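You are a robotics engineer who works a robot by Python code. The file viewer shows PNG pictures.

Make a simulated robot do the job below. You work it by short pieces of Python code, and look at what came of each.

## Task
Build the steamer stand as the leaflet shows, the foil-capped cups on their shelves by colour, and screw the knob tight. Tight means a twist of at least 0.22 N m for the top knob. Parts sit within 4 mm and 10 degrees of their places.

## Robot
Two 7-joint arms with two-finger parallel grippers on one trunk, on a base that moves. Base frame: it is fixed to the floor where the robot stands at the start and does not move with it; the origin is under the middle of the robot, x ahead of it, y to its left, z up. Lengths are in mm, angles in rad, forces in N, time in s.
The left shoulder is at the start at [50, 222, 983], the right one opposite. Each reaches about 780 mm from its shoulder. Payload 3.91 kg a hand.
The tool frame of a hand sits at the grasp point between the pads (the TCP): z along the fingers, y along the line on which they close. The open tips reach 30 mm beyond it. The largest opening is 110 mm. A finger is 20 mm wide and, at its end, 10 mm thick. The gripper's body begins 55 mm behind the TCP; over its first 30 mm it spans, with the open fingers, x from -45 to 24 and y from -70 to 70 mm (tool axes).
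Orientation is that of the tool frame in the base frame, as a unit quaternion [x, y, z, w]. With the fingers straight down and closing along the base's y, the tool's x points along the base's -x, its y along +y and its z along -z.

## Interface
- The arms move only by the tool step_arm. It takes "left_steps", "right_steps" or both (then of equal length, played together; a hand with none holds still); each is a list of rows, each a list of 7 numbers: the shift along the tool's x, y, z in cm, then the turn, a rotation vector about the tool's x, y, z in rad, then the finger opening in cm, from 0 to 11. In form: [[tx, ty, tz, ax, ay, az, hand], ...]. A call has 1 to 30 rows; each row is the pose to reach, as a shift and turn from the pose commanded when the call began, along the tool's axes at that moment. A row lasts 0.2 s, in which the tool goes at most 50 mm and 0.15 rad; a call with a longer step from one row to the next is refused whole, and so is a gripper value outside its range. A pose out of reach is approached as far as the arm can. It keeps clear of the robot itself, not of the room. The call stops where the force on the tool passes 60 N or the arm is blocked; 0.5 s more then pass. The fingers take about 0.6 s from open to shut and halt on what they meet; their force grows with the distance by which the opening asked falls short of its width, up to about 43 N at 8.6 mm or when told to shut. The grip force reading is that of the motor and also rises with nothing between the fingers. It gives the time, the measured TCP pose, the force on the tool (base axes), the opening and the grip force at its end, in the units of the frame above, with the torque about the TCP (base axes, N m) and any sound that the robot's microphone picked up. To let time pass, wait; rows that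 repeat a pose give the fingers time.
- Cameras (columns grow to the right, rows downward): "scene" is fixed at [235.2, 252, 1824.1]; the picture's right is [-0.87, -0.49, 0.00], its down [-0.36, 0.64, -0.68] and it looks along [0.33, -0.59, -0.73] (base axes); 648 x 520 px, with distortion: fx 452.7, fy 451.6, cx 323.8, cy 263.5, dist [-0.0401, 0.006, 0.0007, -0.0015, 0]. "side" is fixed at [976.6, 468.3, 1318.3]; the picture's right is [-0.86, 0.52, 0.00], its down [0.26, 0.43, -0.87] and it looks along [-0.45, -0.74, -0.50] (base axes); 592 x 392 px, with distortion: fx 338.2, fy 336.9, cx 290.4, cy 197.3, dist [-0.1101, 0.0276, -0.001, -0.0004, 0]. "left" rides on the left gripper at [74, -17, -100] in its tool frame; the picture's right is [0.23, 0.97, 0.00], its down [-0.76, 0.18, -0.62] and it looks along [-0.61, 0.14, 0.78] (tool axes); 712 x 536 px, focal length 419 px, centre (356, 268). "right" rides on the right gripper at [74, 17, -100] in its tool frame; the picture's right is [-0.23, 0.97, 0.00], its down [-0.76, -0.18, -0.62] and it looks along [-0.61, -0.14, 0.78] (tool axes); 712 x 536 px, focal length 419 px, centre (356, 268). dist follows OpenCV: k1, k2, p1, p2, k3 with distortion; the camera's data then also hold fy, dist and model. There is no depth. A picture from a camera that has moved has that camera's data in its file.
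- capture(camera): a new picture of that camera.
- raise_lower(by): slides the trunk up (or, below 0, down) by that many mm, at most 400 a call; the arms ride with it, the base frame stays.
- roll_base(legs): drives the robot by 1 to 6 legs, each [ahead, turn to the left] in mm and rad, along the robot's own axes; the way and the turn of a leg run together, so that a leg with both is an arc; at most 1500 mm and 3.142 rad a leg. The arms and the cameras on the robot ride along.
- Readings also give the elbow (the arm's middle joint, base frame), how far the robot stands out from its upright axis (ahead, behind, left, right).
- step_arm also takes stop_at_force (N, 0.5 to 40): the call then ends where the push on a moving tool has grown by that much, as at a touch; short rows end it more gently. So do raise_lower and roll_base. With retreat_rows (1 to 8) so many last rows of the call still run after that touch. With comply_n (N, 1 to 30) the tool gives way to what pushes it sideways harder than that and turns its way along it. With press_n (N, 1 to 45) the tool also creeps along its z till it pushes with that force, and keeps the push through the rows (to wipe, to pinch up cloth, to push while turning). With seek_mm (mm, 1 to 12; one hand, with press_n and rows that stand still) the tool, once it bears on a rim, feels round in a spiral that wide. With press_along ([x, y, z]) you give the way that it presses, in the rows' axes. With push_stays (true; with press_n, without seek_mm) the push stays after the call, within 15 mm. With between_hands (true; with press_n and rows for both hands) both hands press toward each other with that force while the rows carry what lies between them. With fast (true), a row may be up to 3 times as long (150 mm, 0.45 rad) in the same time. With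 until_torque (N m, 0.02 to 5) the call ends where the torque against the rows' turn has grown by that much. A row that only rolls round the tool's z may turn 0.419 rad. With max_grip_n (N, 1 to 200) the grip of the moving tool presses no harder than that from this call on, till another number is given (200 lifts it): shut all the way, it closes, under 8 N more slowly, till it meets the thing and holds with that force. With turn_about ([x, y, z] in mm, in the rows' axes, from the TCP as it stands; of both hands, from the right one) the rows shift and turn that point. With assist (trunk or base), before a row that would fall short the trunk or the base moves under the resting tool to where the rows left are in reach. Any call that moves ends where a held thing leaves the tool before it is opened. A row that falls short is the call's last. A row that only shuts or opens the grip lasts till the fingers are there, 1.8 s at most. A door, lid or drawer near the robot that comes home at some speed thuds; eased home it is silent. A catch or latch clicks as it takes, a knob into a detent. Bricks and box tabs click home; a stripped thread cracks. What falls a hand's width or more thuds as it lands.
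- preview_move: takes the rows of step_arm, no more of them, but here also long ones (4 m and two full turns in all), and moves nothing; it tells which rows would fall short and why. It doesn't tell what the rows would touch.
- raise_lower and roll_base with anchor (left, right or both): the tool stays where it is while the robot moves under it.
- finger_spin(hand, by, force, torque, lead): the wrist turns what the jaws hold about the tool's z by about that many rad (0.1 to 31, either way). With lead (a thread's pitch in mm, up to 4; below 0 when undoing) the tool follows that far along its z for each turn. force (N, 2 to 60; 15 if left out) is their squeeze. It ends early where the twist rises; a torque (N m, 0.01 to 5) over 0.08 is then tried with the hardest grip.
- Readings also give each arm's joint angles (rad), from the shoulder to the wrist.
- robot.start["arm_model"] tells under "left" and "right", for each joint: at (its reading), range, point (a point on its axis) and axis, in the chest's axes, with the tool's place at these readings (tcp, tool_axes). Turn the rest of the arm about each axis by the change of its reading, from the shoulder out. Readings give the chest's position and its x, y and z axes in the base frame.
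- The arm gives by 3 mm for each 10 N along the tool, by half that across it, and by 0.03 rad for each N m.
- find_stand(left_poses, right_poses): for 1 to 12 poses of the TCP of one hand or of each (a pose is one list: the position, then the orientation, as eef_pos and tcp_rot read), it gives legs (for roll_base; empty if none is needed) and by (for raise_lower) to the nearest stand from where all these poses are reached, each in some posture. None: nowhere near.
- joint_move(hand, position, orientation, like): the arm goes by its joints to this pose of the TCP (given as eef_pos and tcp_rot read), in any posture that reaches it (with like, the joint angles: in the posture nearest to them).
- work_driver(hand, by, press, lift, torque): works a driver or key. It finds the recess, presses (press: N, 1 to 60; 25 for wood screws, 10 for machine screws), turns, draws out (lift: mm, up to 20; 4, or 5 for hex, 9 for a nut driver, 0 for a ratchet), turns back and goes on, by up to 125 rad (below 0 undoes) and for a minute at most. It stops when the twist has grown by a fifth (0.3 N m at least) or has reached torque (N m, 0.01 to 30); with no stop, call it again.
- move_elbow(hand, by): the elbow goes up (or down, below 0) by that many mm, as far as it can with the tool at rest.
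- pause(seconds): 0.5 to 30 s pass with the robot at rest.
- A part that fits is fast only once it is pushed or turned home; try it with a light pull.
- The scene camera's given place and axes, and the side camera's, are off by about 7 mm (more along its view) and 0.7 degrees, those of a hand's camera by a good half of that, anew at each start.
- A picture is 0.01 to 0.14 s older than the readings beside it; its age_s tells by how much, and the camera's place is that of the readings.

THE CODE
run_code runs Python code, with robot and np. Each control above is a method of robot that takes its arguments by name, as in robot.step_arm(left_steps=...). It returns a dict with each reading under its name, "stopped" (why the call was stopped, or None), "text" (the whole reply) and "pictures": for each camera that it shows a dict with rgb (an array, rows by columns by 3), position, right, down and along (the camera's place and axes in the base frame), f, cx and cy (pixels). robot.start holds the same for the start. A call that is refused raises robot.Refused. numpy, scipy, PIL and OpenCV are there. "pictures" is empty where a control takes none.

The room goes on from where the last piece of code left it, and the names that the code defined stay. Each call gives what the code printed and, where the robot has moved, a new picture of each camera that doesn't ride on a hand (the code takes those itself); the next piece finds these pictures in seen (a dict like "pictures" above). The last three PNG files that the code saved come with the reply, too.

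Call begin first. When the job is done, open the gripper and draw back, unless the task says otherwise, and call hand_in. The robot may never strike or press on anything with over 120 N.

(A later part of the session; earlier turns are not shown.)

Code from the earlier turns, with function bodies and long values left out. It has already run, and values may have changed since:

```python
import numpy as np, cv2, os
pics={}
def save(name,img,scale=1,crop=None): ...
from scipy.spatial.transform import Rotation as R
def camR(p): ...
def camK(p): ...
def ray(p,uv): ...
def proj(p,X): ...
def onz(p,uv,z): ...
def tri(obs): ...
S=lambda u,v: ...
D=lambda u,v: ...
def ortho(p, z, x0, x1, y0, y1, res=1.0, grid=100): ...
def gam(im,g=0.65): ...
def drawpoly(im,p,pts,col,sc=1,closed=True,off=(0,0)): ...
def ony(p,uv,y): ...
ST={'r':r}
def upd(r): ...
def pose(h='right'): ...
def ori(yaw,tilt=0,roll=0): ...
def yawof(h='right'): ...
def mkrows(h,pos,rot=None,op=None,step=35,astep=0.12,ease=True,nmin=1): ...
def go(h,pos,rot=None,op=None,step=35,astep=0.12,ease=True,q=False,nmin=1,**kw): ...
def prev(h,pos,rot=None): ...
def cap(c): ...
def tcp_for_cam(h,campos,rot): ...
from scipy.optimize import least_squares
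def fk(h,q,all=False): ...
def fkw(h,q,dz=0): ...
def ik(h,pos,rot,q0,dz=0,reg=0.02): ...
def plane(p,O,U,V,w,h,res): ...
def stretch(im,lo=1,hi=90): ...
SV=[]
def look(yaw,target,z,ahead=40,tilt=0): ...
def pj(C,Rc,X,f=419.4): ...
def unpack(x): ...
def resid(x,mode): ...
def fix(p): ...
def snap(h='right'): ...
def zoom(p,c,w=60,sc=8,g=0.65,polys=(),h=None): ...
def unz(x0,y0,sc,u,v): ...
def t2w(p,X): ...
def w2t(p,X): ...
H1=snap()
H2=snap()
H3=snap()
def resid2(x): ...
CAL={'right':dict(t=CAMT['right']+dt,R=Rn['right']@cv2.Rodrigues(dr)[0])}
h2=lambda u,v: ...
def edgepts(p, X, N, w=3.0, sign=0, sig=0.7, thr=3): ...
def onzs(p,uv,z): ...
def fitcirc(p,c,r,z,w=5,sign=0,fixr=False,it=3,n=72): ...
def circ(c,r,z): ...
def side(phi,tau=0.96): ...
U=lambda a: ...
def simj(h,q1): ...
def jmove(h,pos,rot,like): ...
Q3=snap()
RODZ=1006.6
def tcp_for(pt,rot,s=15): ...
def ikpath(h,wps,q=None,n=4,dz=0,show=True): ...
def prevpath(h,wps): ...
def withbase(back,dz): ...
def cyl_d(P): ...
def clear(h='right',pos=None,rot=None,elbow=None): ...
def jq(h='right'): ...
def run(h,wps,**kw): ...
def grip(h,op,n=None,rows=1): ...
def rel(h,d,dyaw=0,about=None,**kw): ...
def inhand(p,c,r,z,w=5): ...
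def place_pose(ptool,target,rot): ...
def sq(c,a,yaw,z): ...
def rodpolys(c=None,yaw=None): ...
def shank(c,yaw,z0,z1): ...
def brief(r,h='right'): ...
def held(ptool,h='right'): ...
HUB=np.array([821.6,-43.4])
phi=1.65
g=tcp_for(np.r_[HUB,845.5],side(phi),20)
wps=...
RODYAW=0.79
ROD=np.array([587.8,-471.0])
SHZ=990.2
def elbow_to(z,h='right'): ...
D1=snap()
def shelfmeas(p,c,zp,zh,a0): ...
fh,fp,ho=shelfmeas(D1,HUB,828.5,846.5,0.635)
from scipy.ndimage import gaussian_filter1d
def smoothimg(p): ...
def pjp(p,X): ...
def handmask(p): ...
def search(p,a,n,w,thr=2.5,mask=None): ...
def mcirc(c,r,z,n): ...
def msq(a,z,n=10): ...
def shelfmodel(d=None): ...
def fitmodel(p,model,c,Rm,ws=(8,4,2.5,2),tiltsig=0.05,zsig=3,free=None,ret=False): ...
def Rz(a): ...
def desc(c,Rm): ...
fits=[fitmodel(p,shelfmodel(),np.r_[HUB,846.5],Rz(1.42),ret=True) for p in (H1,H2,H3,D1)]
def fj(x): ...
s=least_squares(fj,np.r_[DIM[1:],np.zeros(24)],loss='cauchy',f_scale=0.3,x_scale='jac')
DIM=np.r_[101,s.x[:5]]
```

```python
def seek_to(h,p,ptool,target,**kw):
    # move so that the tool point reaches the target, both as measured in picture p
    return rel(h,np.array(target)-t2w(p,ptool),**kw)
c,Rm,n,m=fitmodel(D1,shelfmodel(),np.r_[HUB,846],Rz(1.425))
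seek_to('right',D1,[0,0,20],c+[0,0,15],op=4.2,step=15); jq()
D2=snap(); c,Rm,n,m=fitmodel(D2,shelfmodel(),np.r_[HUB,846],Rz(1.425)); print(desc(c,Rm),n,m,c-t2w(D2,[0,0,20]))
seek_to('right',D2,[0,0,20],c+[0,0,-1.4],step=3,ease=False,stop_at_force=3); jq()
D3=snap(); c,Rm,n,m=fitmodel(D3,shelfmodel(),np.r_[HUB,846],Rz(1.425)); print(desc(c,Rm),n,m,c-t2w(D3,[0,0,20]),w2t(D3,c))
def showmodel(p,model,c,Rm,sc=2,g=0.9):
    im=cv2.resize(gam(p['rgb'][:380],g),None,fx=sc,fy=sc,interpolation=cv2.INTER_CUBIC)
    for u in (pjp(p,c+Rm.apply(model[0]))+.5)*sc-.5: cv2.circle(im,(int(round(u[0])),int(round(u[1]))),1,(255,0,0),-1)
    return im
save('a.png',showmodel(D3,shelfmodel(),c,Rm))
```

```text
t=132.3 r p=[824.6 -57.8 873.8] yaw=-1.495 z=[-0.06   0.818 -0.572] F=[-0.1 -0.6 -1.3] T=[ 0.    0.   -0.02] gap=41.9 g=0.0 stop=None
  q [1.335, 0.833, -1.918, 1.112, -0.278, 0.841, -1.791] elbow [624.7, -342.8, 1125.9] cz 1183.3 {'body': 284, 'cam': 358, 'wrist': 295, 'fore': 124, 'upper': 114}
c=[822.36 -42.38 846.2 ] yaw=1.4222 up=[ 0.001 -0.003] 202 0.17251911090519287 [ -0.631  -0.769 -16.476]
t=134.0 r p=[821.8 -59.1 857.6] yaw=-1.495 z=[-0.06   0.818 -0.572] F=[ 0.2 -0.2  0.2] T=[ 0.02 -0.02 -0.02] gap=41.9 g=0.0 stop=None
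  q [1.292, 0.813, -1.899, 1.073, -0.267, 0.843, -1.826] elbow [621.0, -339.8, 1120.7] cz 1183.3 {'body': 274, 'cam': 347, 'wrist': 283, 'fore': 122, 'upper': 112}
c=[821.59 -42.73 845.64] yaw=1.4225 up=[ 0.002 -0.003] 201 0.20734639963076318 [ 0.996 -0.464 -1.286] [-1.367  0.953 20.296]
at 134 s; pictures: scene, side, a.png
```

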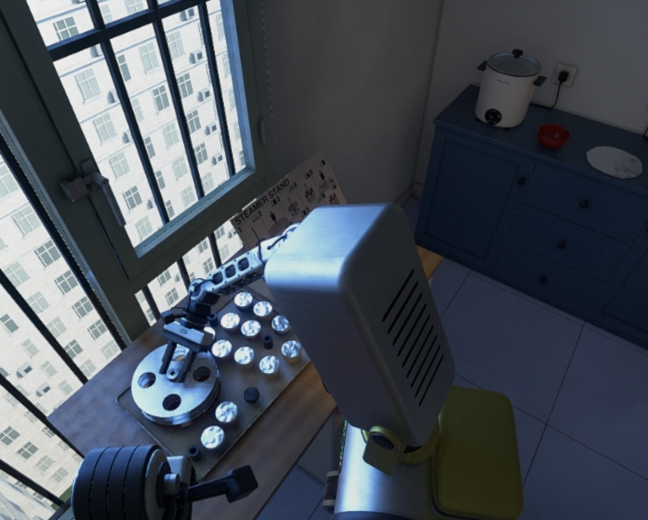

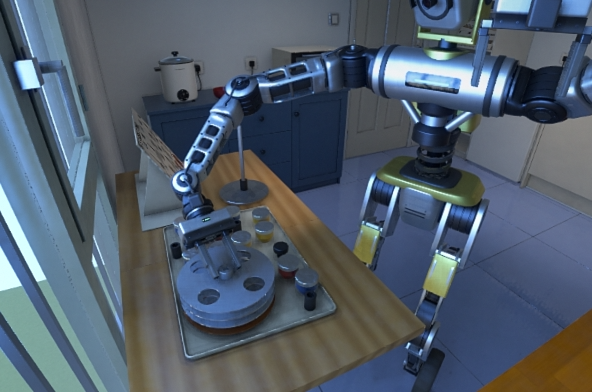

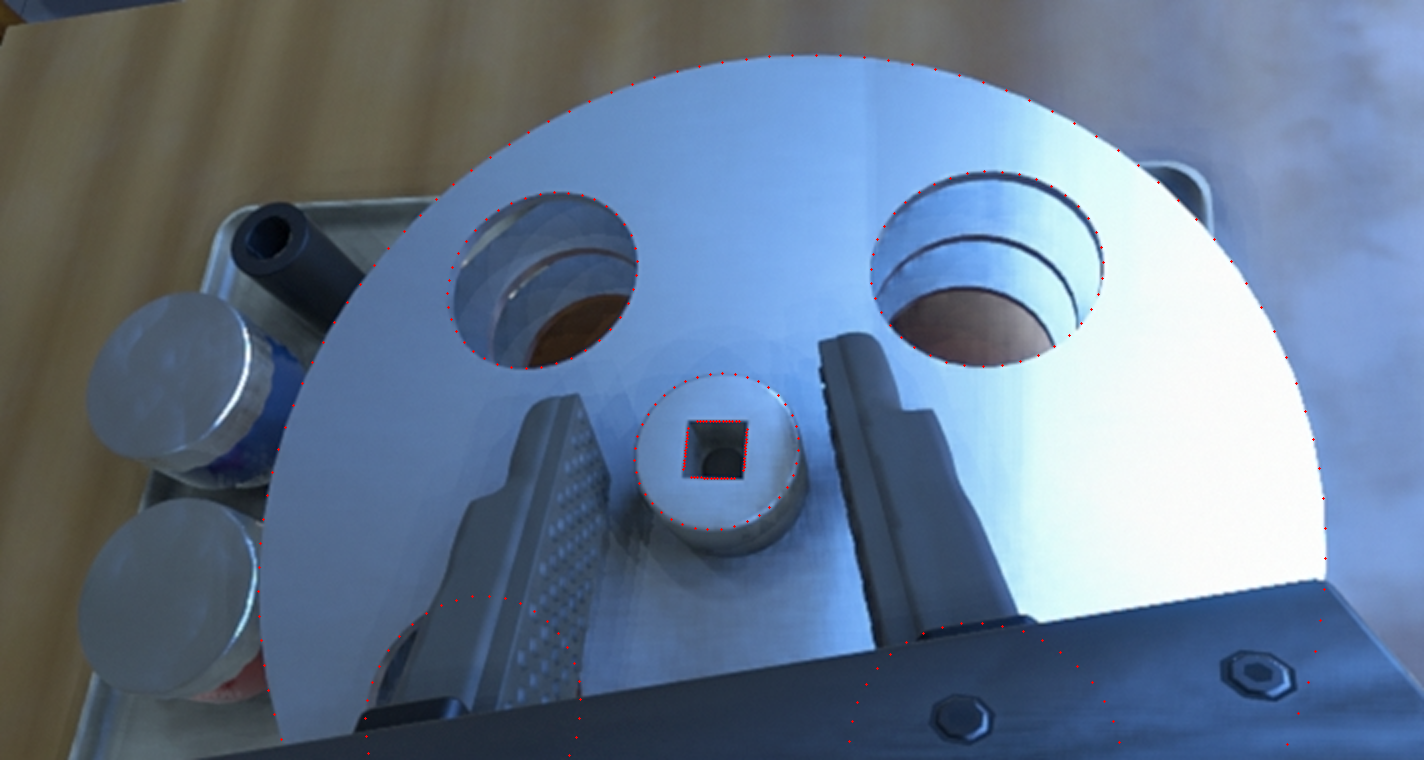

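```python
rel('right',pose()[1].apply([0,0.95,0]))
grip('right',0,n=40,rows=2)
r=rel('right',[0,0,30],step=3,ease=False,stop_at_force=8)
D4=snap(); c,Rm,n,m=fitmodel(D4,shelfmodel(),t2w(D4,[-1.367,0,20.3]),Rz(1.425)); print(desc(c,Rm),n,m,w2t(D4,c))
r=upd(robot.pause(seconds=1)); brief(r)
save('a.png',showmodel(D4,shelfmodel(),c,Rm))
sd=cap('side'); save('b.png',gam(sd['rgb']),6,(160,200,300,340))
```

```text
t=134.4 r p=[823.8 -56.7 856.6] yaw=-1.492 z=[-0.063  0.818 -0.571] F=[-0.3  0.6  0.6] T=[ 0.   -0.02  0.02] gap=41.9 g=0.0 stop=None
t=135.2 r p=[823.7 -57.5 856.2] yaw=-1.493 z=[-0.062  0.819 -0.57 ] F=[1.1 0.1 0. ] T=[-0.03 -0.03  0.  ] gap=28.8 g=42.4 stop=None
t=137.8 r p=[823.4 -57.  885. ] yaw=-1.494 z=[-0.061  0.817 -0.573] F=[ 0.9 -0.4 -2.2] T=[ 0.    0.03 -0.02] gap=28.8 g=42.9 stop=None
c=[821.76 -42.9  874.19] yaw=1.4208 up=[ 0.001 -0.002] 201 0.2439199106039501 [-0.606 -0.147 19.226]
t=138.8 r p=[823.5 -57.3 884.9] yaw=-1.497 z=[-0.058  0.819 -0.57 ] F=[ 0.1 -0.5 -2.9] T=[-0.04 -0.01  0.  ] gap=28.8 g=42.8 stop=None
at 139 s; pictures: scene, side, a.png, b.png
```

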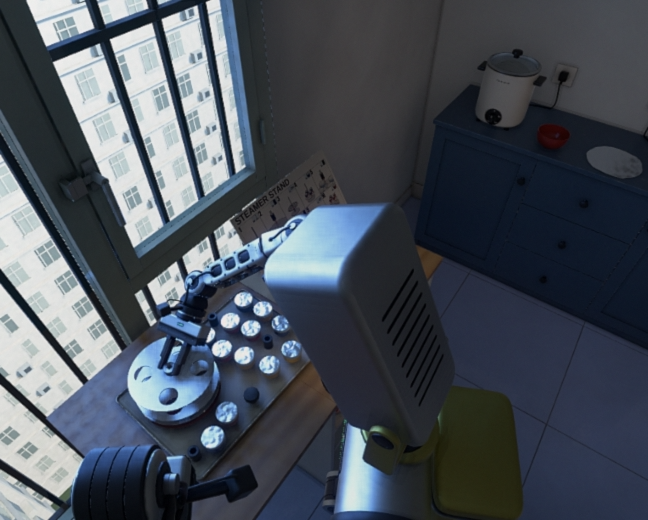

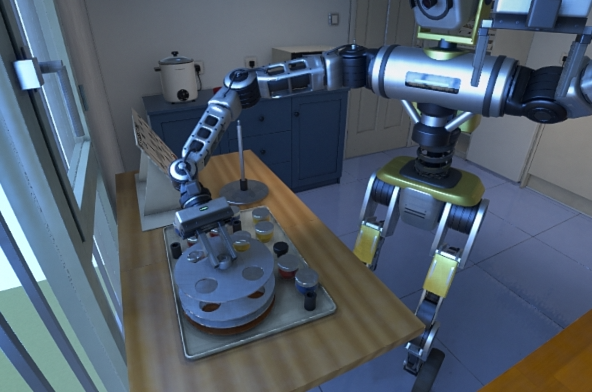

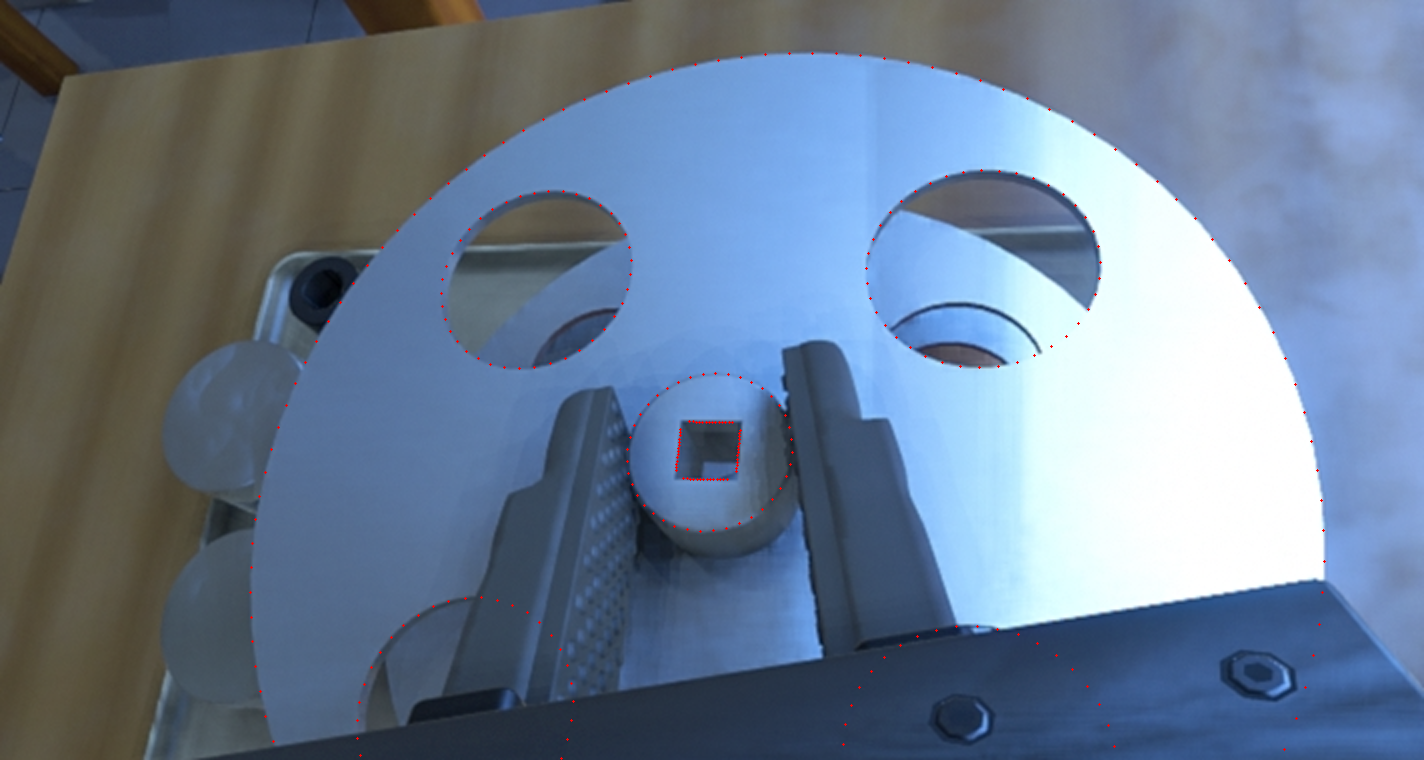

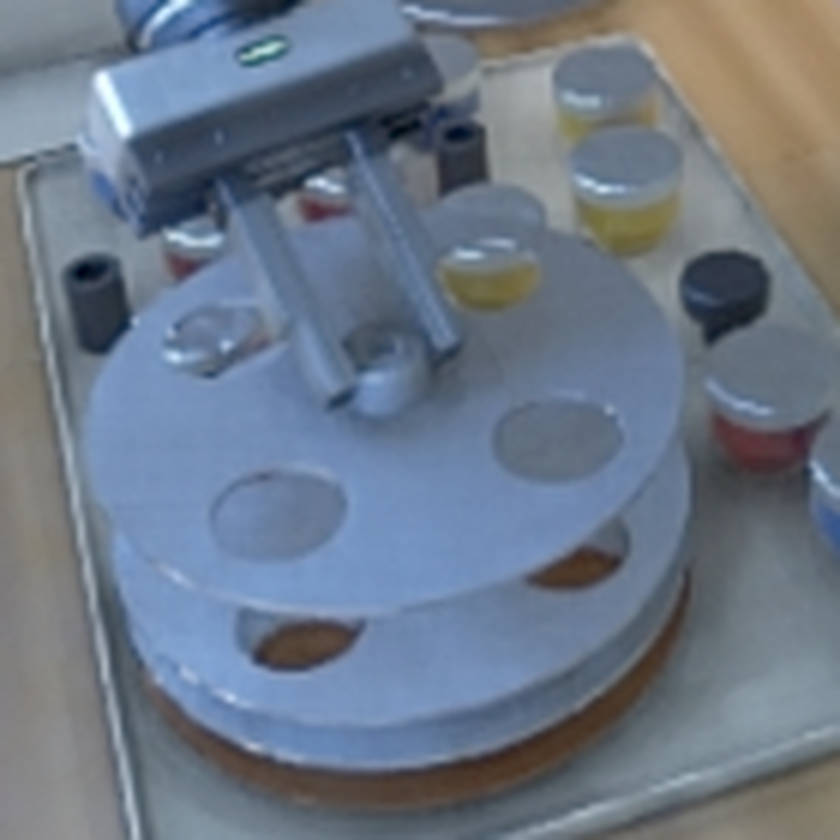

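```python
def inhand_shelf(p,ct,Rt):
    c,Rm,n,m=fitmodel(p,shelfmodel(),t2w(p,ct),p['rot']*Rt); print('  shelf',desc(c,Rm),n,round(m,2),'tool',w2t(p,c).round(2))
    return w2t(p,c),p['rot'].inv()*Rm
SHc,SHR=w2t(D4,c),D4['rot'].inv()*Rm
rel('right',[0,0,60],step=15); jq()
run('right',[([815,-80,1010],side(1.65))],step=25); elbow_to(max(1200,ST['r']['right_elbow'][2]))
run('right',[([780,-160,1090],side(1.5))],step=25); elbow_to(max(1240,ST['r']['right_elbow'][2]))
run('right',[([680,-340,1100],side(1.25))],step=25)
rotS=Rz(RODYAW)*SHR.inv()      # tool orientation that makes the shelf level and aligned
print(rotS.as_matrix()[:,2],(rotS*side(1.015).inv()).as_rotvec())
def peek_pose(rot,ct,Rt,hole,zhub):
    hw=rot.apply(ct+Rt.apply(DIM[2]*U(np.pi/4+hole*np.pi/2)+[0,0,-DIM[3]])); cam=rot.apply(CAL['right']['t']); hub=rot.apply(ct)
    tz=zhub-hub[2]; v=hw-cam; X=cam+v*(RODZ-tz-cam[2])/v[2]
    return np.r_[ROD-X[:2],tz],X-hub
for k in range(4): print(k,peek_pose(rotS,SHc,SHR,k,1040))
```

```text
t=140.3 r p=[823.1 -57.1 945.7] yaw=-1.495 z=[-0.06   0.818 -0.572] F=[-0.5  0.4 -2.5] T=[-0.05  0.03  0.01] gap=28.8 g=43.0 stop=None
  q [1.51, 0.922, -1.95, 1.269, -0.361, 0.846, -1.62] elbow [616.6, -364.3, 1166.3] cz 1189.1 {'body': 325, 'cam': 374, 'wrist': 300, 'fore': 141, 'upper': 131}
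t=141.7 r p=[ 817.4  -82.7 1011.3] yaw=-1.492 z=[-0.063  0.818 -0.571] F=[-0.8  0.  -2.4] T=[-0.05 -0.01  0.  ] gap=28.8 g=43.2 stop=None
  q [1.67, 1.04, -1.955, 1.388, -0.447, 0.923, -1.475] elbow [598.1, -394.0, 1198.8] cz 1189.1 {'body': 303, 'cam': 364, 'wrist': 294, 'fore': 155, 'upper': 146}
  q [1.67, 1.04, -1.955, 1.388, -0.447, 0.923, -1.475] elbow [598.1, -394.0, 1198.8] cz 1189.1 {'body': 303, 'cam': 364, 'wrist': 294, 'fore': 155, 'upper': 146}
t=143.5 r p=[ 780.9 -157.1 1089.3] yaw=-1.636 z=[ 0.049  0.816 -0.576] F=[ 0.1  0.3 -2.9] T=[-0.04 -0.02 -0.01] gap=28.8 g=43.2 stop=None
  q [2.004, 1.37, -2.035, 1.667, -0.639, 0.995, -1.161] elbow [525.6, -463.1, 1208.9] cz 1185.6 {'body': 246, 'cam': 314, 'wrist': 251, 'fore': 154, 'upper': 151}
  q [2.332, 1.311, -2.45, 1.667, -0.492, 0.935, -1.271] elbow [525.4, -461.4, 1239.4] cz 1187.0 {'body': 246, 'cam': 314, 'wrist': 250, 'fore': 177, 'upper': 180}
t=147.4 r p=[ 678.7 -342.  1098.4] yaw=-1.894 z=[ 0.259  0.779 -0.571] F=[-0.3 -0.3 -2.4] T=[-0.02 -0.01  0.  ] gap=28.8 g=42.1 stop=None
  q [2.267, 2.075, -1.864, 1.855, -0.963, 1.459, -0.981] elbow [363.0, -505.0, 1098.0] cz 1185.7 {'body': 112, 'cam': 181, 'wrist': 119, 'fore': 119, 'upper': 179}
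[ 0.433  0.695 -0.575] [-0.003 -0.003  0.002]
0 (array([ 578.587, -562.445, 1051.544]), array([  1.203,  78.307, -33.4  ]))
1 (array([ 650.484, -489.882, 1051.544]), array([-70.695,   5.745, -33.4  ]))
2 (array([ 577.922, -417.984, 1051.544]), array([  1.867, -66.153, -33.4  ]))
3 (array([ 506.024, -490.547, 1051.544]), array([ 73.765,   6.41 , -33.4  ]))
at 147 s; pictures: scene, side
```

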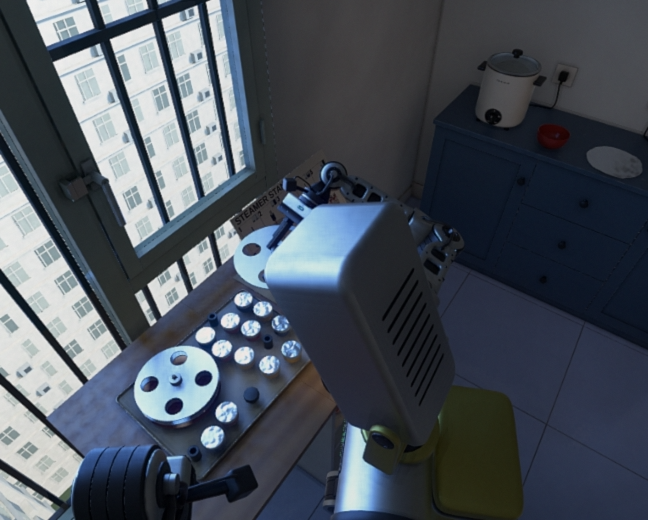

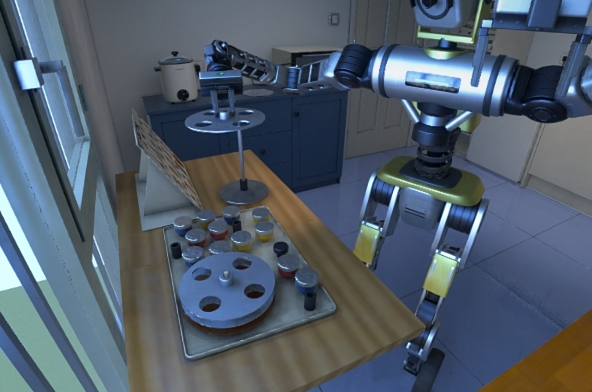

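```python
elbow_to(1230)
pk,_=peek_pose(rotS,SHc,SHR,0,1042)
run('right',[(pk+[0,0,40],rotS),(pk,rotS)],step=25)
E1=snap()
SHc,SHR=inhand_shelf(E1,SHc,SHR)
f=fitcirc(E1,ROD,3.1,RODZ,w=6); print(f)
save('a.png',showmodel(E1,shelfmodel(),t2w(E1,SHc),E1['rot']*SHR))
save('b.png',zoom(E1,proj(E1,np.r_[ROD,1000])[0],45,8,g=0.9,polys=[(circ(f[0],3.1,RODZ),(255,0,0)),(sq(f[0],9.7,RODYAW,SHZ),(0,255,0))]))
```

```text
q [1.271, 2.058, -1.346, 1.855, -0.515, 1.133, -1.346] elbow [340.3, -517.4, 1226.1] cz 1186.9 {'body': 112, 'cam': 181, 'wrist': 119, 'fore': 154, 'upper': 257}
t=152.5 r p=[ 579.4 -562.8 1094.6] yaw=-2.122 z=[ 0.432  0.696 -0.574] F=[ 0.4  0.3 -2.5] T=[-0.02  0.02 -0.03] gap=28.8 g=43.0 stop=None
  q [1.349, 2.26, -1.536, 1.26, -0.442, 1.604, -1.705] elbow [277.9, -508.8, 1228.0] cz 1186.8 {'body': 166, 'cam': 217, 'wrist': 184, 'fore': 251, 'upper': 288}
t=153.6 r p=[ 578.1 -565.  1054.6] yaw=-2.121 z=[ 0.43   0.697 -0.573] F=[ 0.  -0.1 -1.9] T=[-0.01  0.01  0.  ] gap=28.8 g=43.1 stop=None
  q [1.412, 2.244, -1.667, 1.253, -0.452, 1.557, -1.782] elbow [282.3, -506.8, 1210.6] cz 1186.8 {'body': 145, 'cam': 186, 'wrist': 162, 'fore': 230, 'upper': 281}
  shelf c=[ 586.26 -552.6  1043.61] yaw=0.7958 up=[ 0.    -0.001] 207 0.24 tool [-0.48 -0.04 19.35]
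(array([ 588.215, -470.634]), np.float64(2.9793757111336014), 48)
at 154 s; pictures: scene, side, a.png, b.png
```

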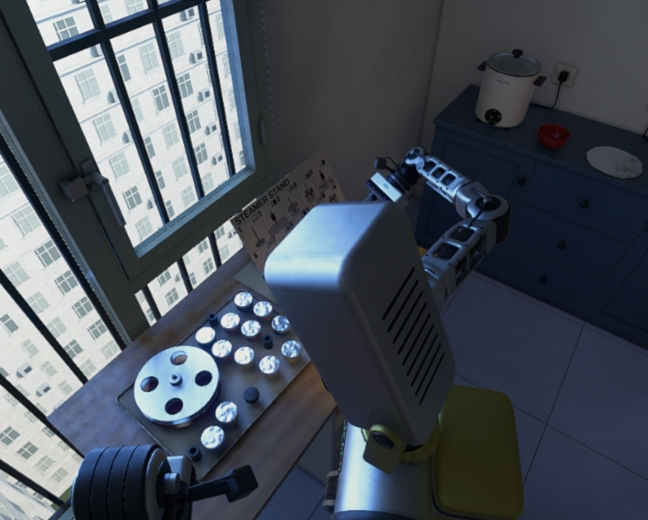

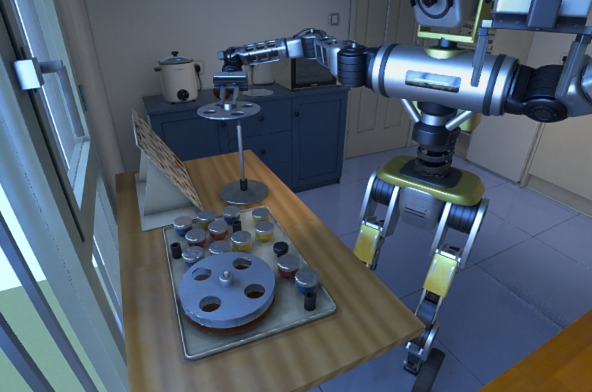

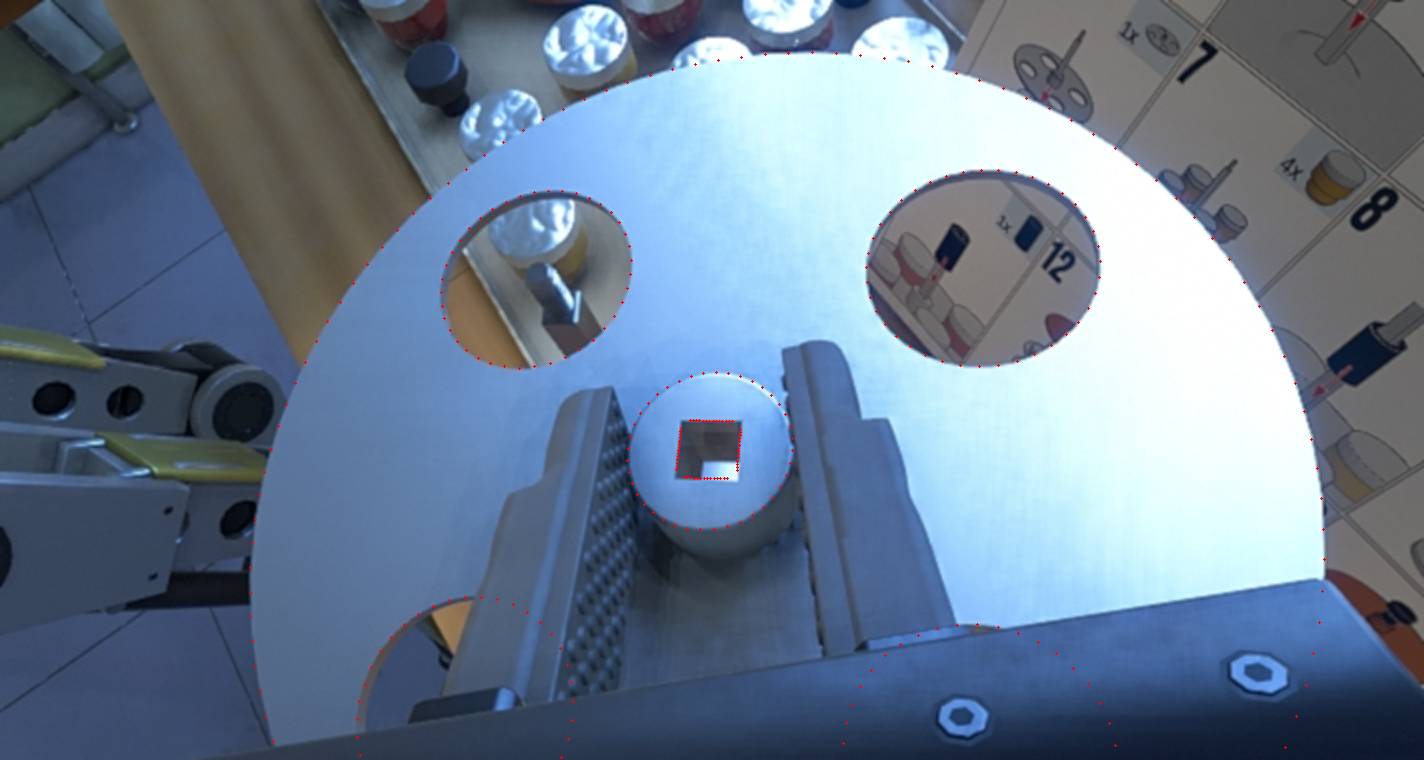

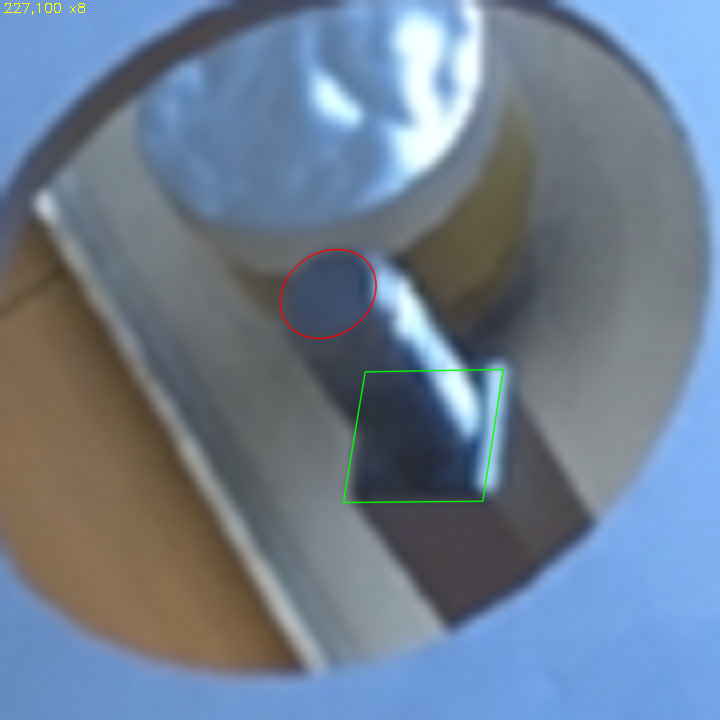

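```python
c=t2w(E1,SHc); d=np.r_[np.array([588.05,-470.75])-c[:2],0]
rel('right',d,step=15)
E2=snap(); print(t2w(E2,SHc))
r=rel('right',[0,0,1016-1043.6],step=2,ease=False,stop_at_force=3)
E3=snap(); c=t2w(E3,SHc); print(c)
def hubzoom(p,ct,Rt,w=32,sc=10,tip=None):
    c=t2w(p,ct); Rm=p['rot']*Rt
    pol=[(c+Rm.apply(sq([0,0],10.46,0,0)),(255,0,0)),(circ(c,3.05,RODZ),(0,255,0))]
    if tip is not None: pol.append((circ(tip,3.05,RODZ),(255,255,0)))
    return zoom(p,pjp(p,c)[0],w,sc,g=0.8,polys=pol)
save('a.png',np.hstack([hubzoom(p,SHc,SHR) for p in (E2,E3)]))
```

```text
t=155.5 r p=[ 579.7 -483.1 1054.3] yaw=-2.122 z=[ 0.431  0.697 -0.574] F=[ 1.6 -0.2 -2.7] T=[-0.02  0.02 -0.03] gap=28.8 g=42.9 stop=None
[ 587.835 -470.539 1043.09 ]
t=158.6 r p=[ 578.9 -483.6 1025.2] yaw=-2.128 z=[ 0.436  0.692 -0.576] F=[-0.1 -0.1 -2.3] T=[-0.04 -0.01 -0.02] gap=28.8 g=42.7 stop=None
[ 587.018 -470.758 1014.732]
at 159 s; pictures: scene, side, a.png
```

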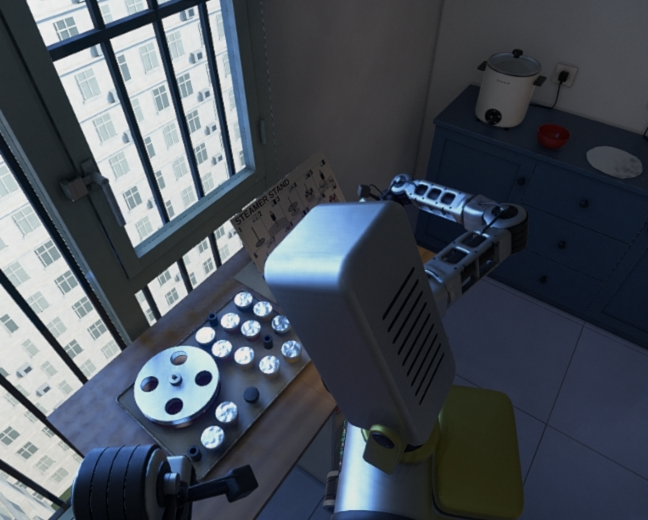

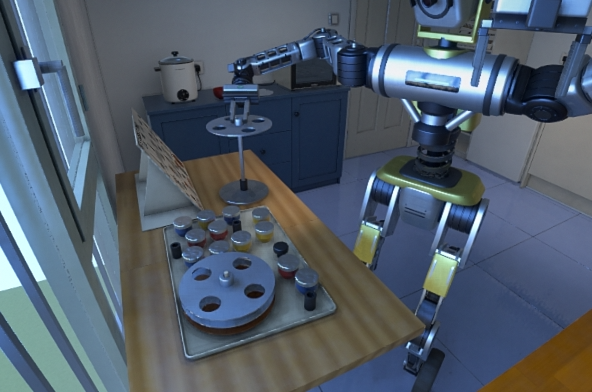

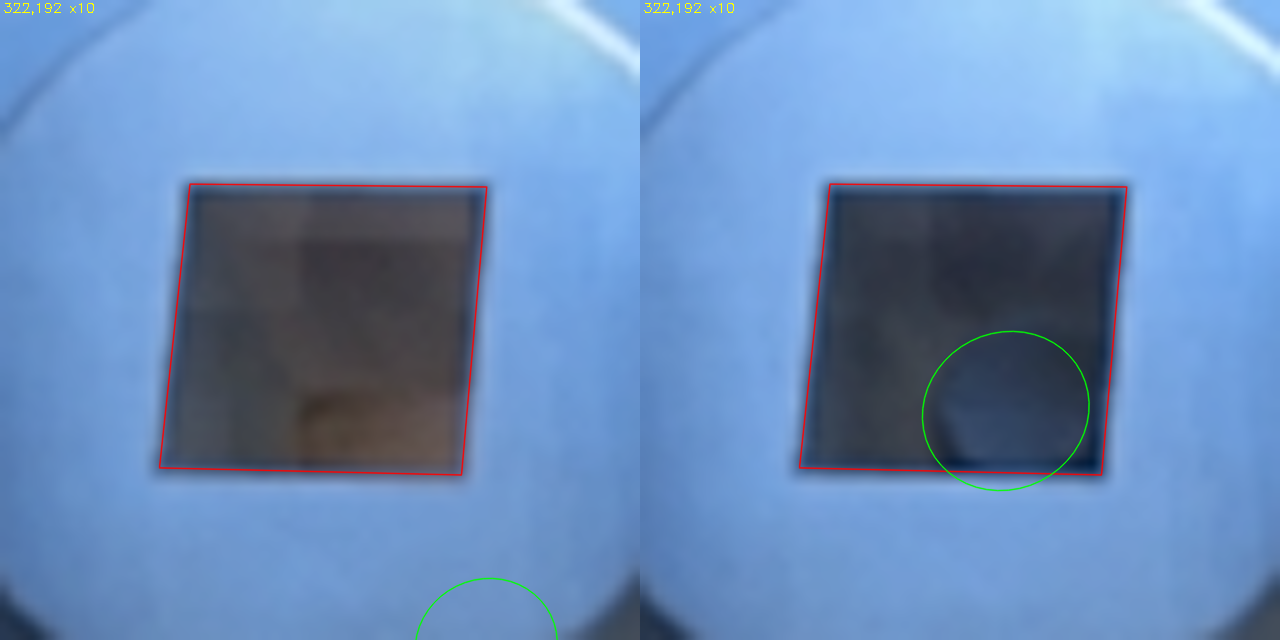

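```python
rel('right',pose()[1].apply([0,0.6,0]))
E4=snap()
r=rel('right',[0,0,-12],step=1,ease=False,stop_at_force=3)
E5=snap(); c=t2w(E5,SHc); print(c)
def hubzoom(p,ct,Rt,w=28,sc=10,tip=None,g=0.5):
    c=t2w(p,ct); Rm=p['rot']*Rt
    pol=[(c+Rm.apply(sq([0,0],10.46,0,0)),(255,0,0)),(circ(c,3.05,RODZ),(0,255,0))]
    if tip is not None: pol.append((circ(tip,3.05,RODZ),(255,255,0)))
    return zoom(p,pjp(p,c)[0],w,sc,g=g,polys=pol)
save('a.png',np.hstack([hubzoom(p,SHc,SHR) for p in (E4,E5)]))
```

```text
t=158.9 r p=[ 579.  -483.6 1025.3] yaw=-2.128 z=[ 0.436  0.692 -0.576] F=[-0.5 -0.2 -2.3] T=[-0.01  0.    0.01] gap=28.8 g=42.6 stop=None
t=161.8 r p=[ 579.1 -484.4 1013.7] yaw=-2.127 z=[ 0.435  0.693 -0.575] F=[ 0.2  0.3 -2.7] T=[-0.04  0.03  0.02] gap=28.8 g=42.7 stop=None
[ 587.479 -471.69  1002.924]
at 162 s; pictures: scene, side, a.png
```

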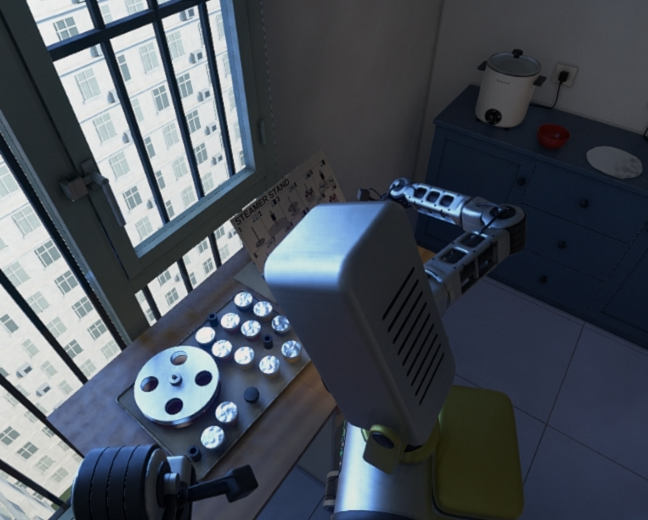

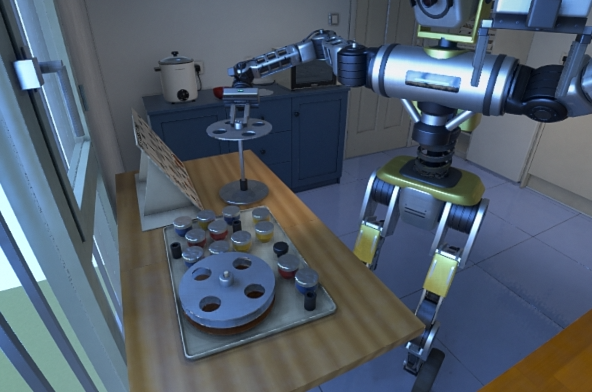

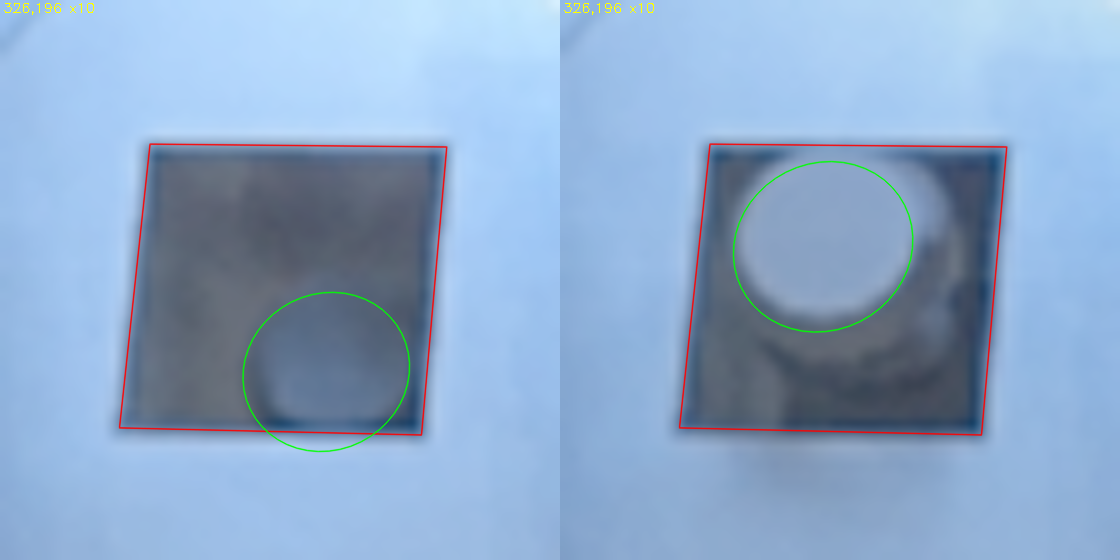

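```python
def meanF(h='right',t=0.6):
    r=upd(robot.pause(seconds=t)); return np.array(r[h+'_contact_force']),np.array(r[h+'_wrist_torque'])
def slide(ptool,zend,guard=5,stage=32,step=4,h='right',maxn=14):
    stops=0
    for i in range(maxn):
        z=held(ptool,h)[2]; left=z-zend
        if left<=16: break
        r=rel(h,[0,0,-min(stage,left-10)],step=step,ease=False,stop_at_force=guard,q=True)
        F,T=meanF(h); print('  at',held(ptool,h).round(1),'F',F,'T',T,'elb',ST['r'][h+'_elbow'],'STOP' if r['stopped'] else '')
        if 'out of reach' in r['text']: print(r['text']); return False
        if np.hypot(*F[:2])>1.0: rel(h,np.r_[np.clip(F[:2]*0.2,-0.7,0.7),0],q=True)
        if r['stopped']:
            stops+=1
            if stops>=3: return False
    return True
ok=slide(SHc,822.5)
if ok: r=rel('right',[0,0,-20],step=1.5,ease=False,stop_at_force=5); print(held(SHc)); jq()
E6=snap(); print(t2w(E6,SHc))
save('a.png',showmodel(E6,shelfmodel(),t2w(E6,SHc),E6['rot']*SHR))
```

```text
at [ 588.5 -470.   968.9] F [ 1.7 -2.2 -3.2] T [-0.07  0.01 -0.05] elb [251.1, -501.8, 1197.7] 
  at [ 588.5 -471.   938.2] F [-0.3 -0.3 -3.6] T [-0.01  0.    0.  ] elb [260.2, -503.8, 1181.4] 
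  at [ 588.  -470.7  906.6] F [-2.9 -0.8 -0.7] T [0.01 0.07 0.06] elb [269.5, -505.6, 1165.0] 
  at [ 587.7 -470.4  874.3] F [ 2.2 -2.4 -2.5] T [-0.05 -0.01  0.01] elb [277.1, -505.4, 1148.9] 
  at [ 587.6 -471.5  842. ] F [ 1.5  0.7 -1.5] T [ 0.   -0.01 -0.01] elb [291.7, -507.5, 1130.5] 
  at [ 588.3 -470.9  834.3] F [-0.3 -0.3 -1.9] T [-0.07  0.04  0.02] elb [293.0, -505.5, 1125.9] 
t=180.6 r p=[ 580.2 -483.4  832.2] yaw=-2.126 z=[ 0.435  0.696 -0.572] F=[-0.2  0.7 -0.3] T=[0.01 0.02 0.03] gap=28.8 g=43.1 stop=stopped in row 10 (right hand): the force on the tool changed by as much as was asked; the commanded pose now lies on the row's line, as far along as the tool got
   > stopped in row 10 (right hand): the force on the tool changed by as much as was asked; the commanded pose now lies on the row's line, as far along as the tool got
[ 588.428 -470.159  820.735]
  q [1.871, 2.201, -2.457, 1.337, -0.483, 1.114, -2.087] elbow [297.5, -503.5, 1120.7] cz 1184.0 {'body': 37, 'cam': 24, 'wrist': 52, 'fore': 114, 'upper': 241}
[ 588.692 -470.674  822.09 ]
at 181 s; pictures: scene, side, a.png
```

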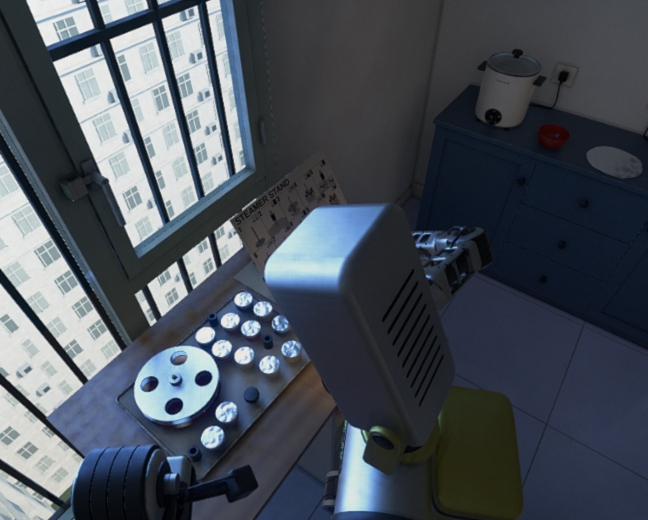

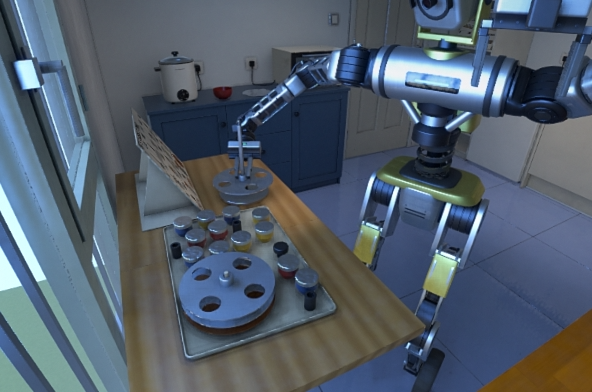

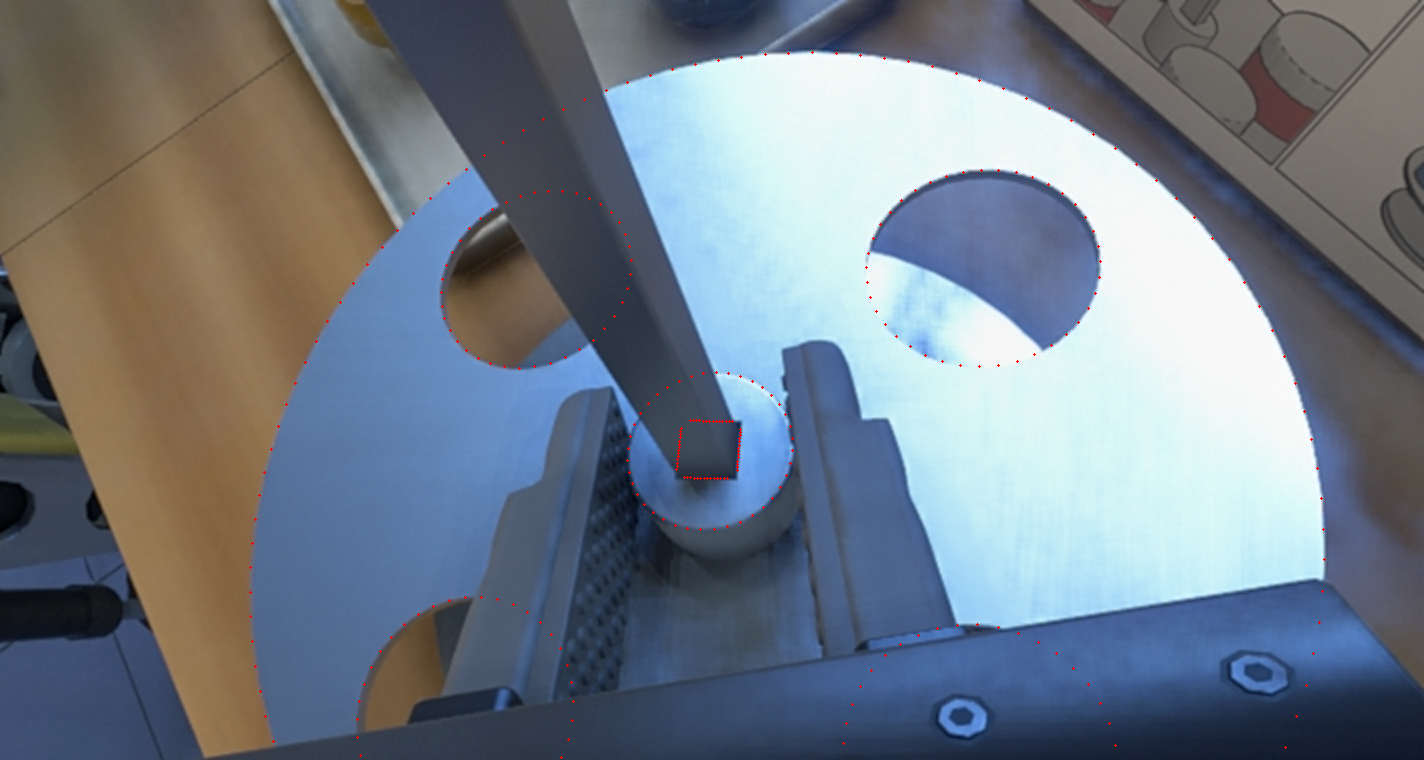

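```python
grip('right',4.4)
rel('right',[0,0,8],step=4,ease=False,q=True)
rel('right',-30*U(1.015)+[0,0,25],step=15,q=True); 
F1=snap(); c,Rm,n,m=fitmodel(F1,shelfmodel(),np.r_[ROD,821.7],Rz(0.79)); print(desc(c,Rm),n,m)
rel('right',[0,0,80],op=8); jq()
F2=snap(); c2,Rm2,n,m=fitmodel(F2,shelfmodel(),np.r_[ROD,821.7],Rz(0.79)); print(desc(c2,Rm2),n,m)
save('a.png',showmodel(F2,shelfmodel(),c2,Rm2))
rel('right',[0,0,150]); jq()
print('leaf BL',tri([(SV[0],h2(777,385)),(SV[2],h2(491,435)),(SV[3],h2(920,508)),(Q3,h2(990,247))]))
print('leaf TL', tri([(pics['scene'],S(458,313)[1]),(pics['side'],D(108,220)[1])]))
```

```text
t=181.1 r p=[ 580.3 -483.5  832.3] yaw=-2.126 z=[ 0.435  0.696 -0.572] F=[ 0.   0.2 -0.3] T=[0.   0.02 0.03] gap=44.0 g=0.1 stop=None
c=[ 586.67 -471.63  823.16] yaw=0.7920 up=[-0.002 -0.005] 197 0.1389091212858516
t=184.7 r p=[ 565.3 -508.3  947.6] yaw=-2.126 z=[ 0.433  0.695 -0.574] F=[-0.4 -1.   1.3] T=[-0.01 -0.01 -0.02] gap=80.0 g=0.0 stop=None
  q [1.531, 2.302, -2.002, 1.491, -0.469, 1.255, -1.923] elbow [262.7, -504.0, 1180.8] cz 1184.0 {'body': 66, 'cam': 72, 'wrist': 82, 'fore': 149, 'upper': 280}
c=[ 587.53 -471.33  824.93] yaw=0.7910 up=[-0.004 -0.005] 164 0.14864610206841491
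t=186.4 r p=[ 564.1 -510.1 1096.4] yaw=-2.126 z=[ 0.433  0.695 -0.574] F=[-0.3  0.5  0.1] T=[-0.01 -0.02  0.01] gap=80.0 g=0.1 stop=None
  q [1.29, 2.421, -1.527, 1.581, -0.393, 1.44, -1.66] elbow [239.0, -488.8, 1240.8] cz 1184.0 {'body': 137, 'cam': 197, 'wrist': 156, 'fore': 229, 'upper': 305}
leaf BL (array([ 750.443, -395.925,  752.423]), [1.7, 1.4, 1.4, 0.7])
leaf TL (array([ 902.038, -421.846, 1012.87 ]), [0.3, 0.3])
at 186 s; pictures: scene, side, a.png
```

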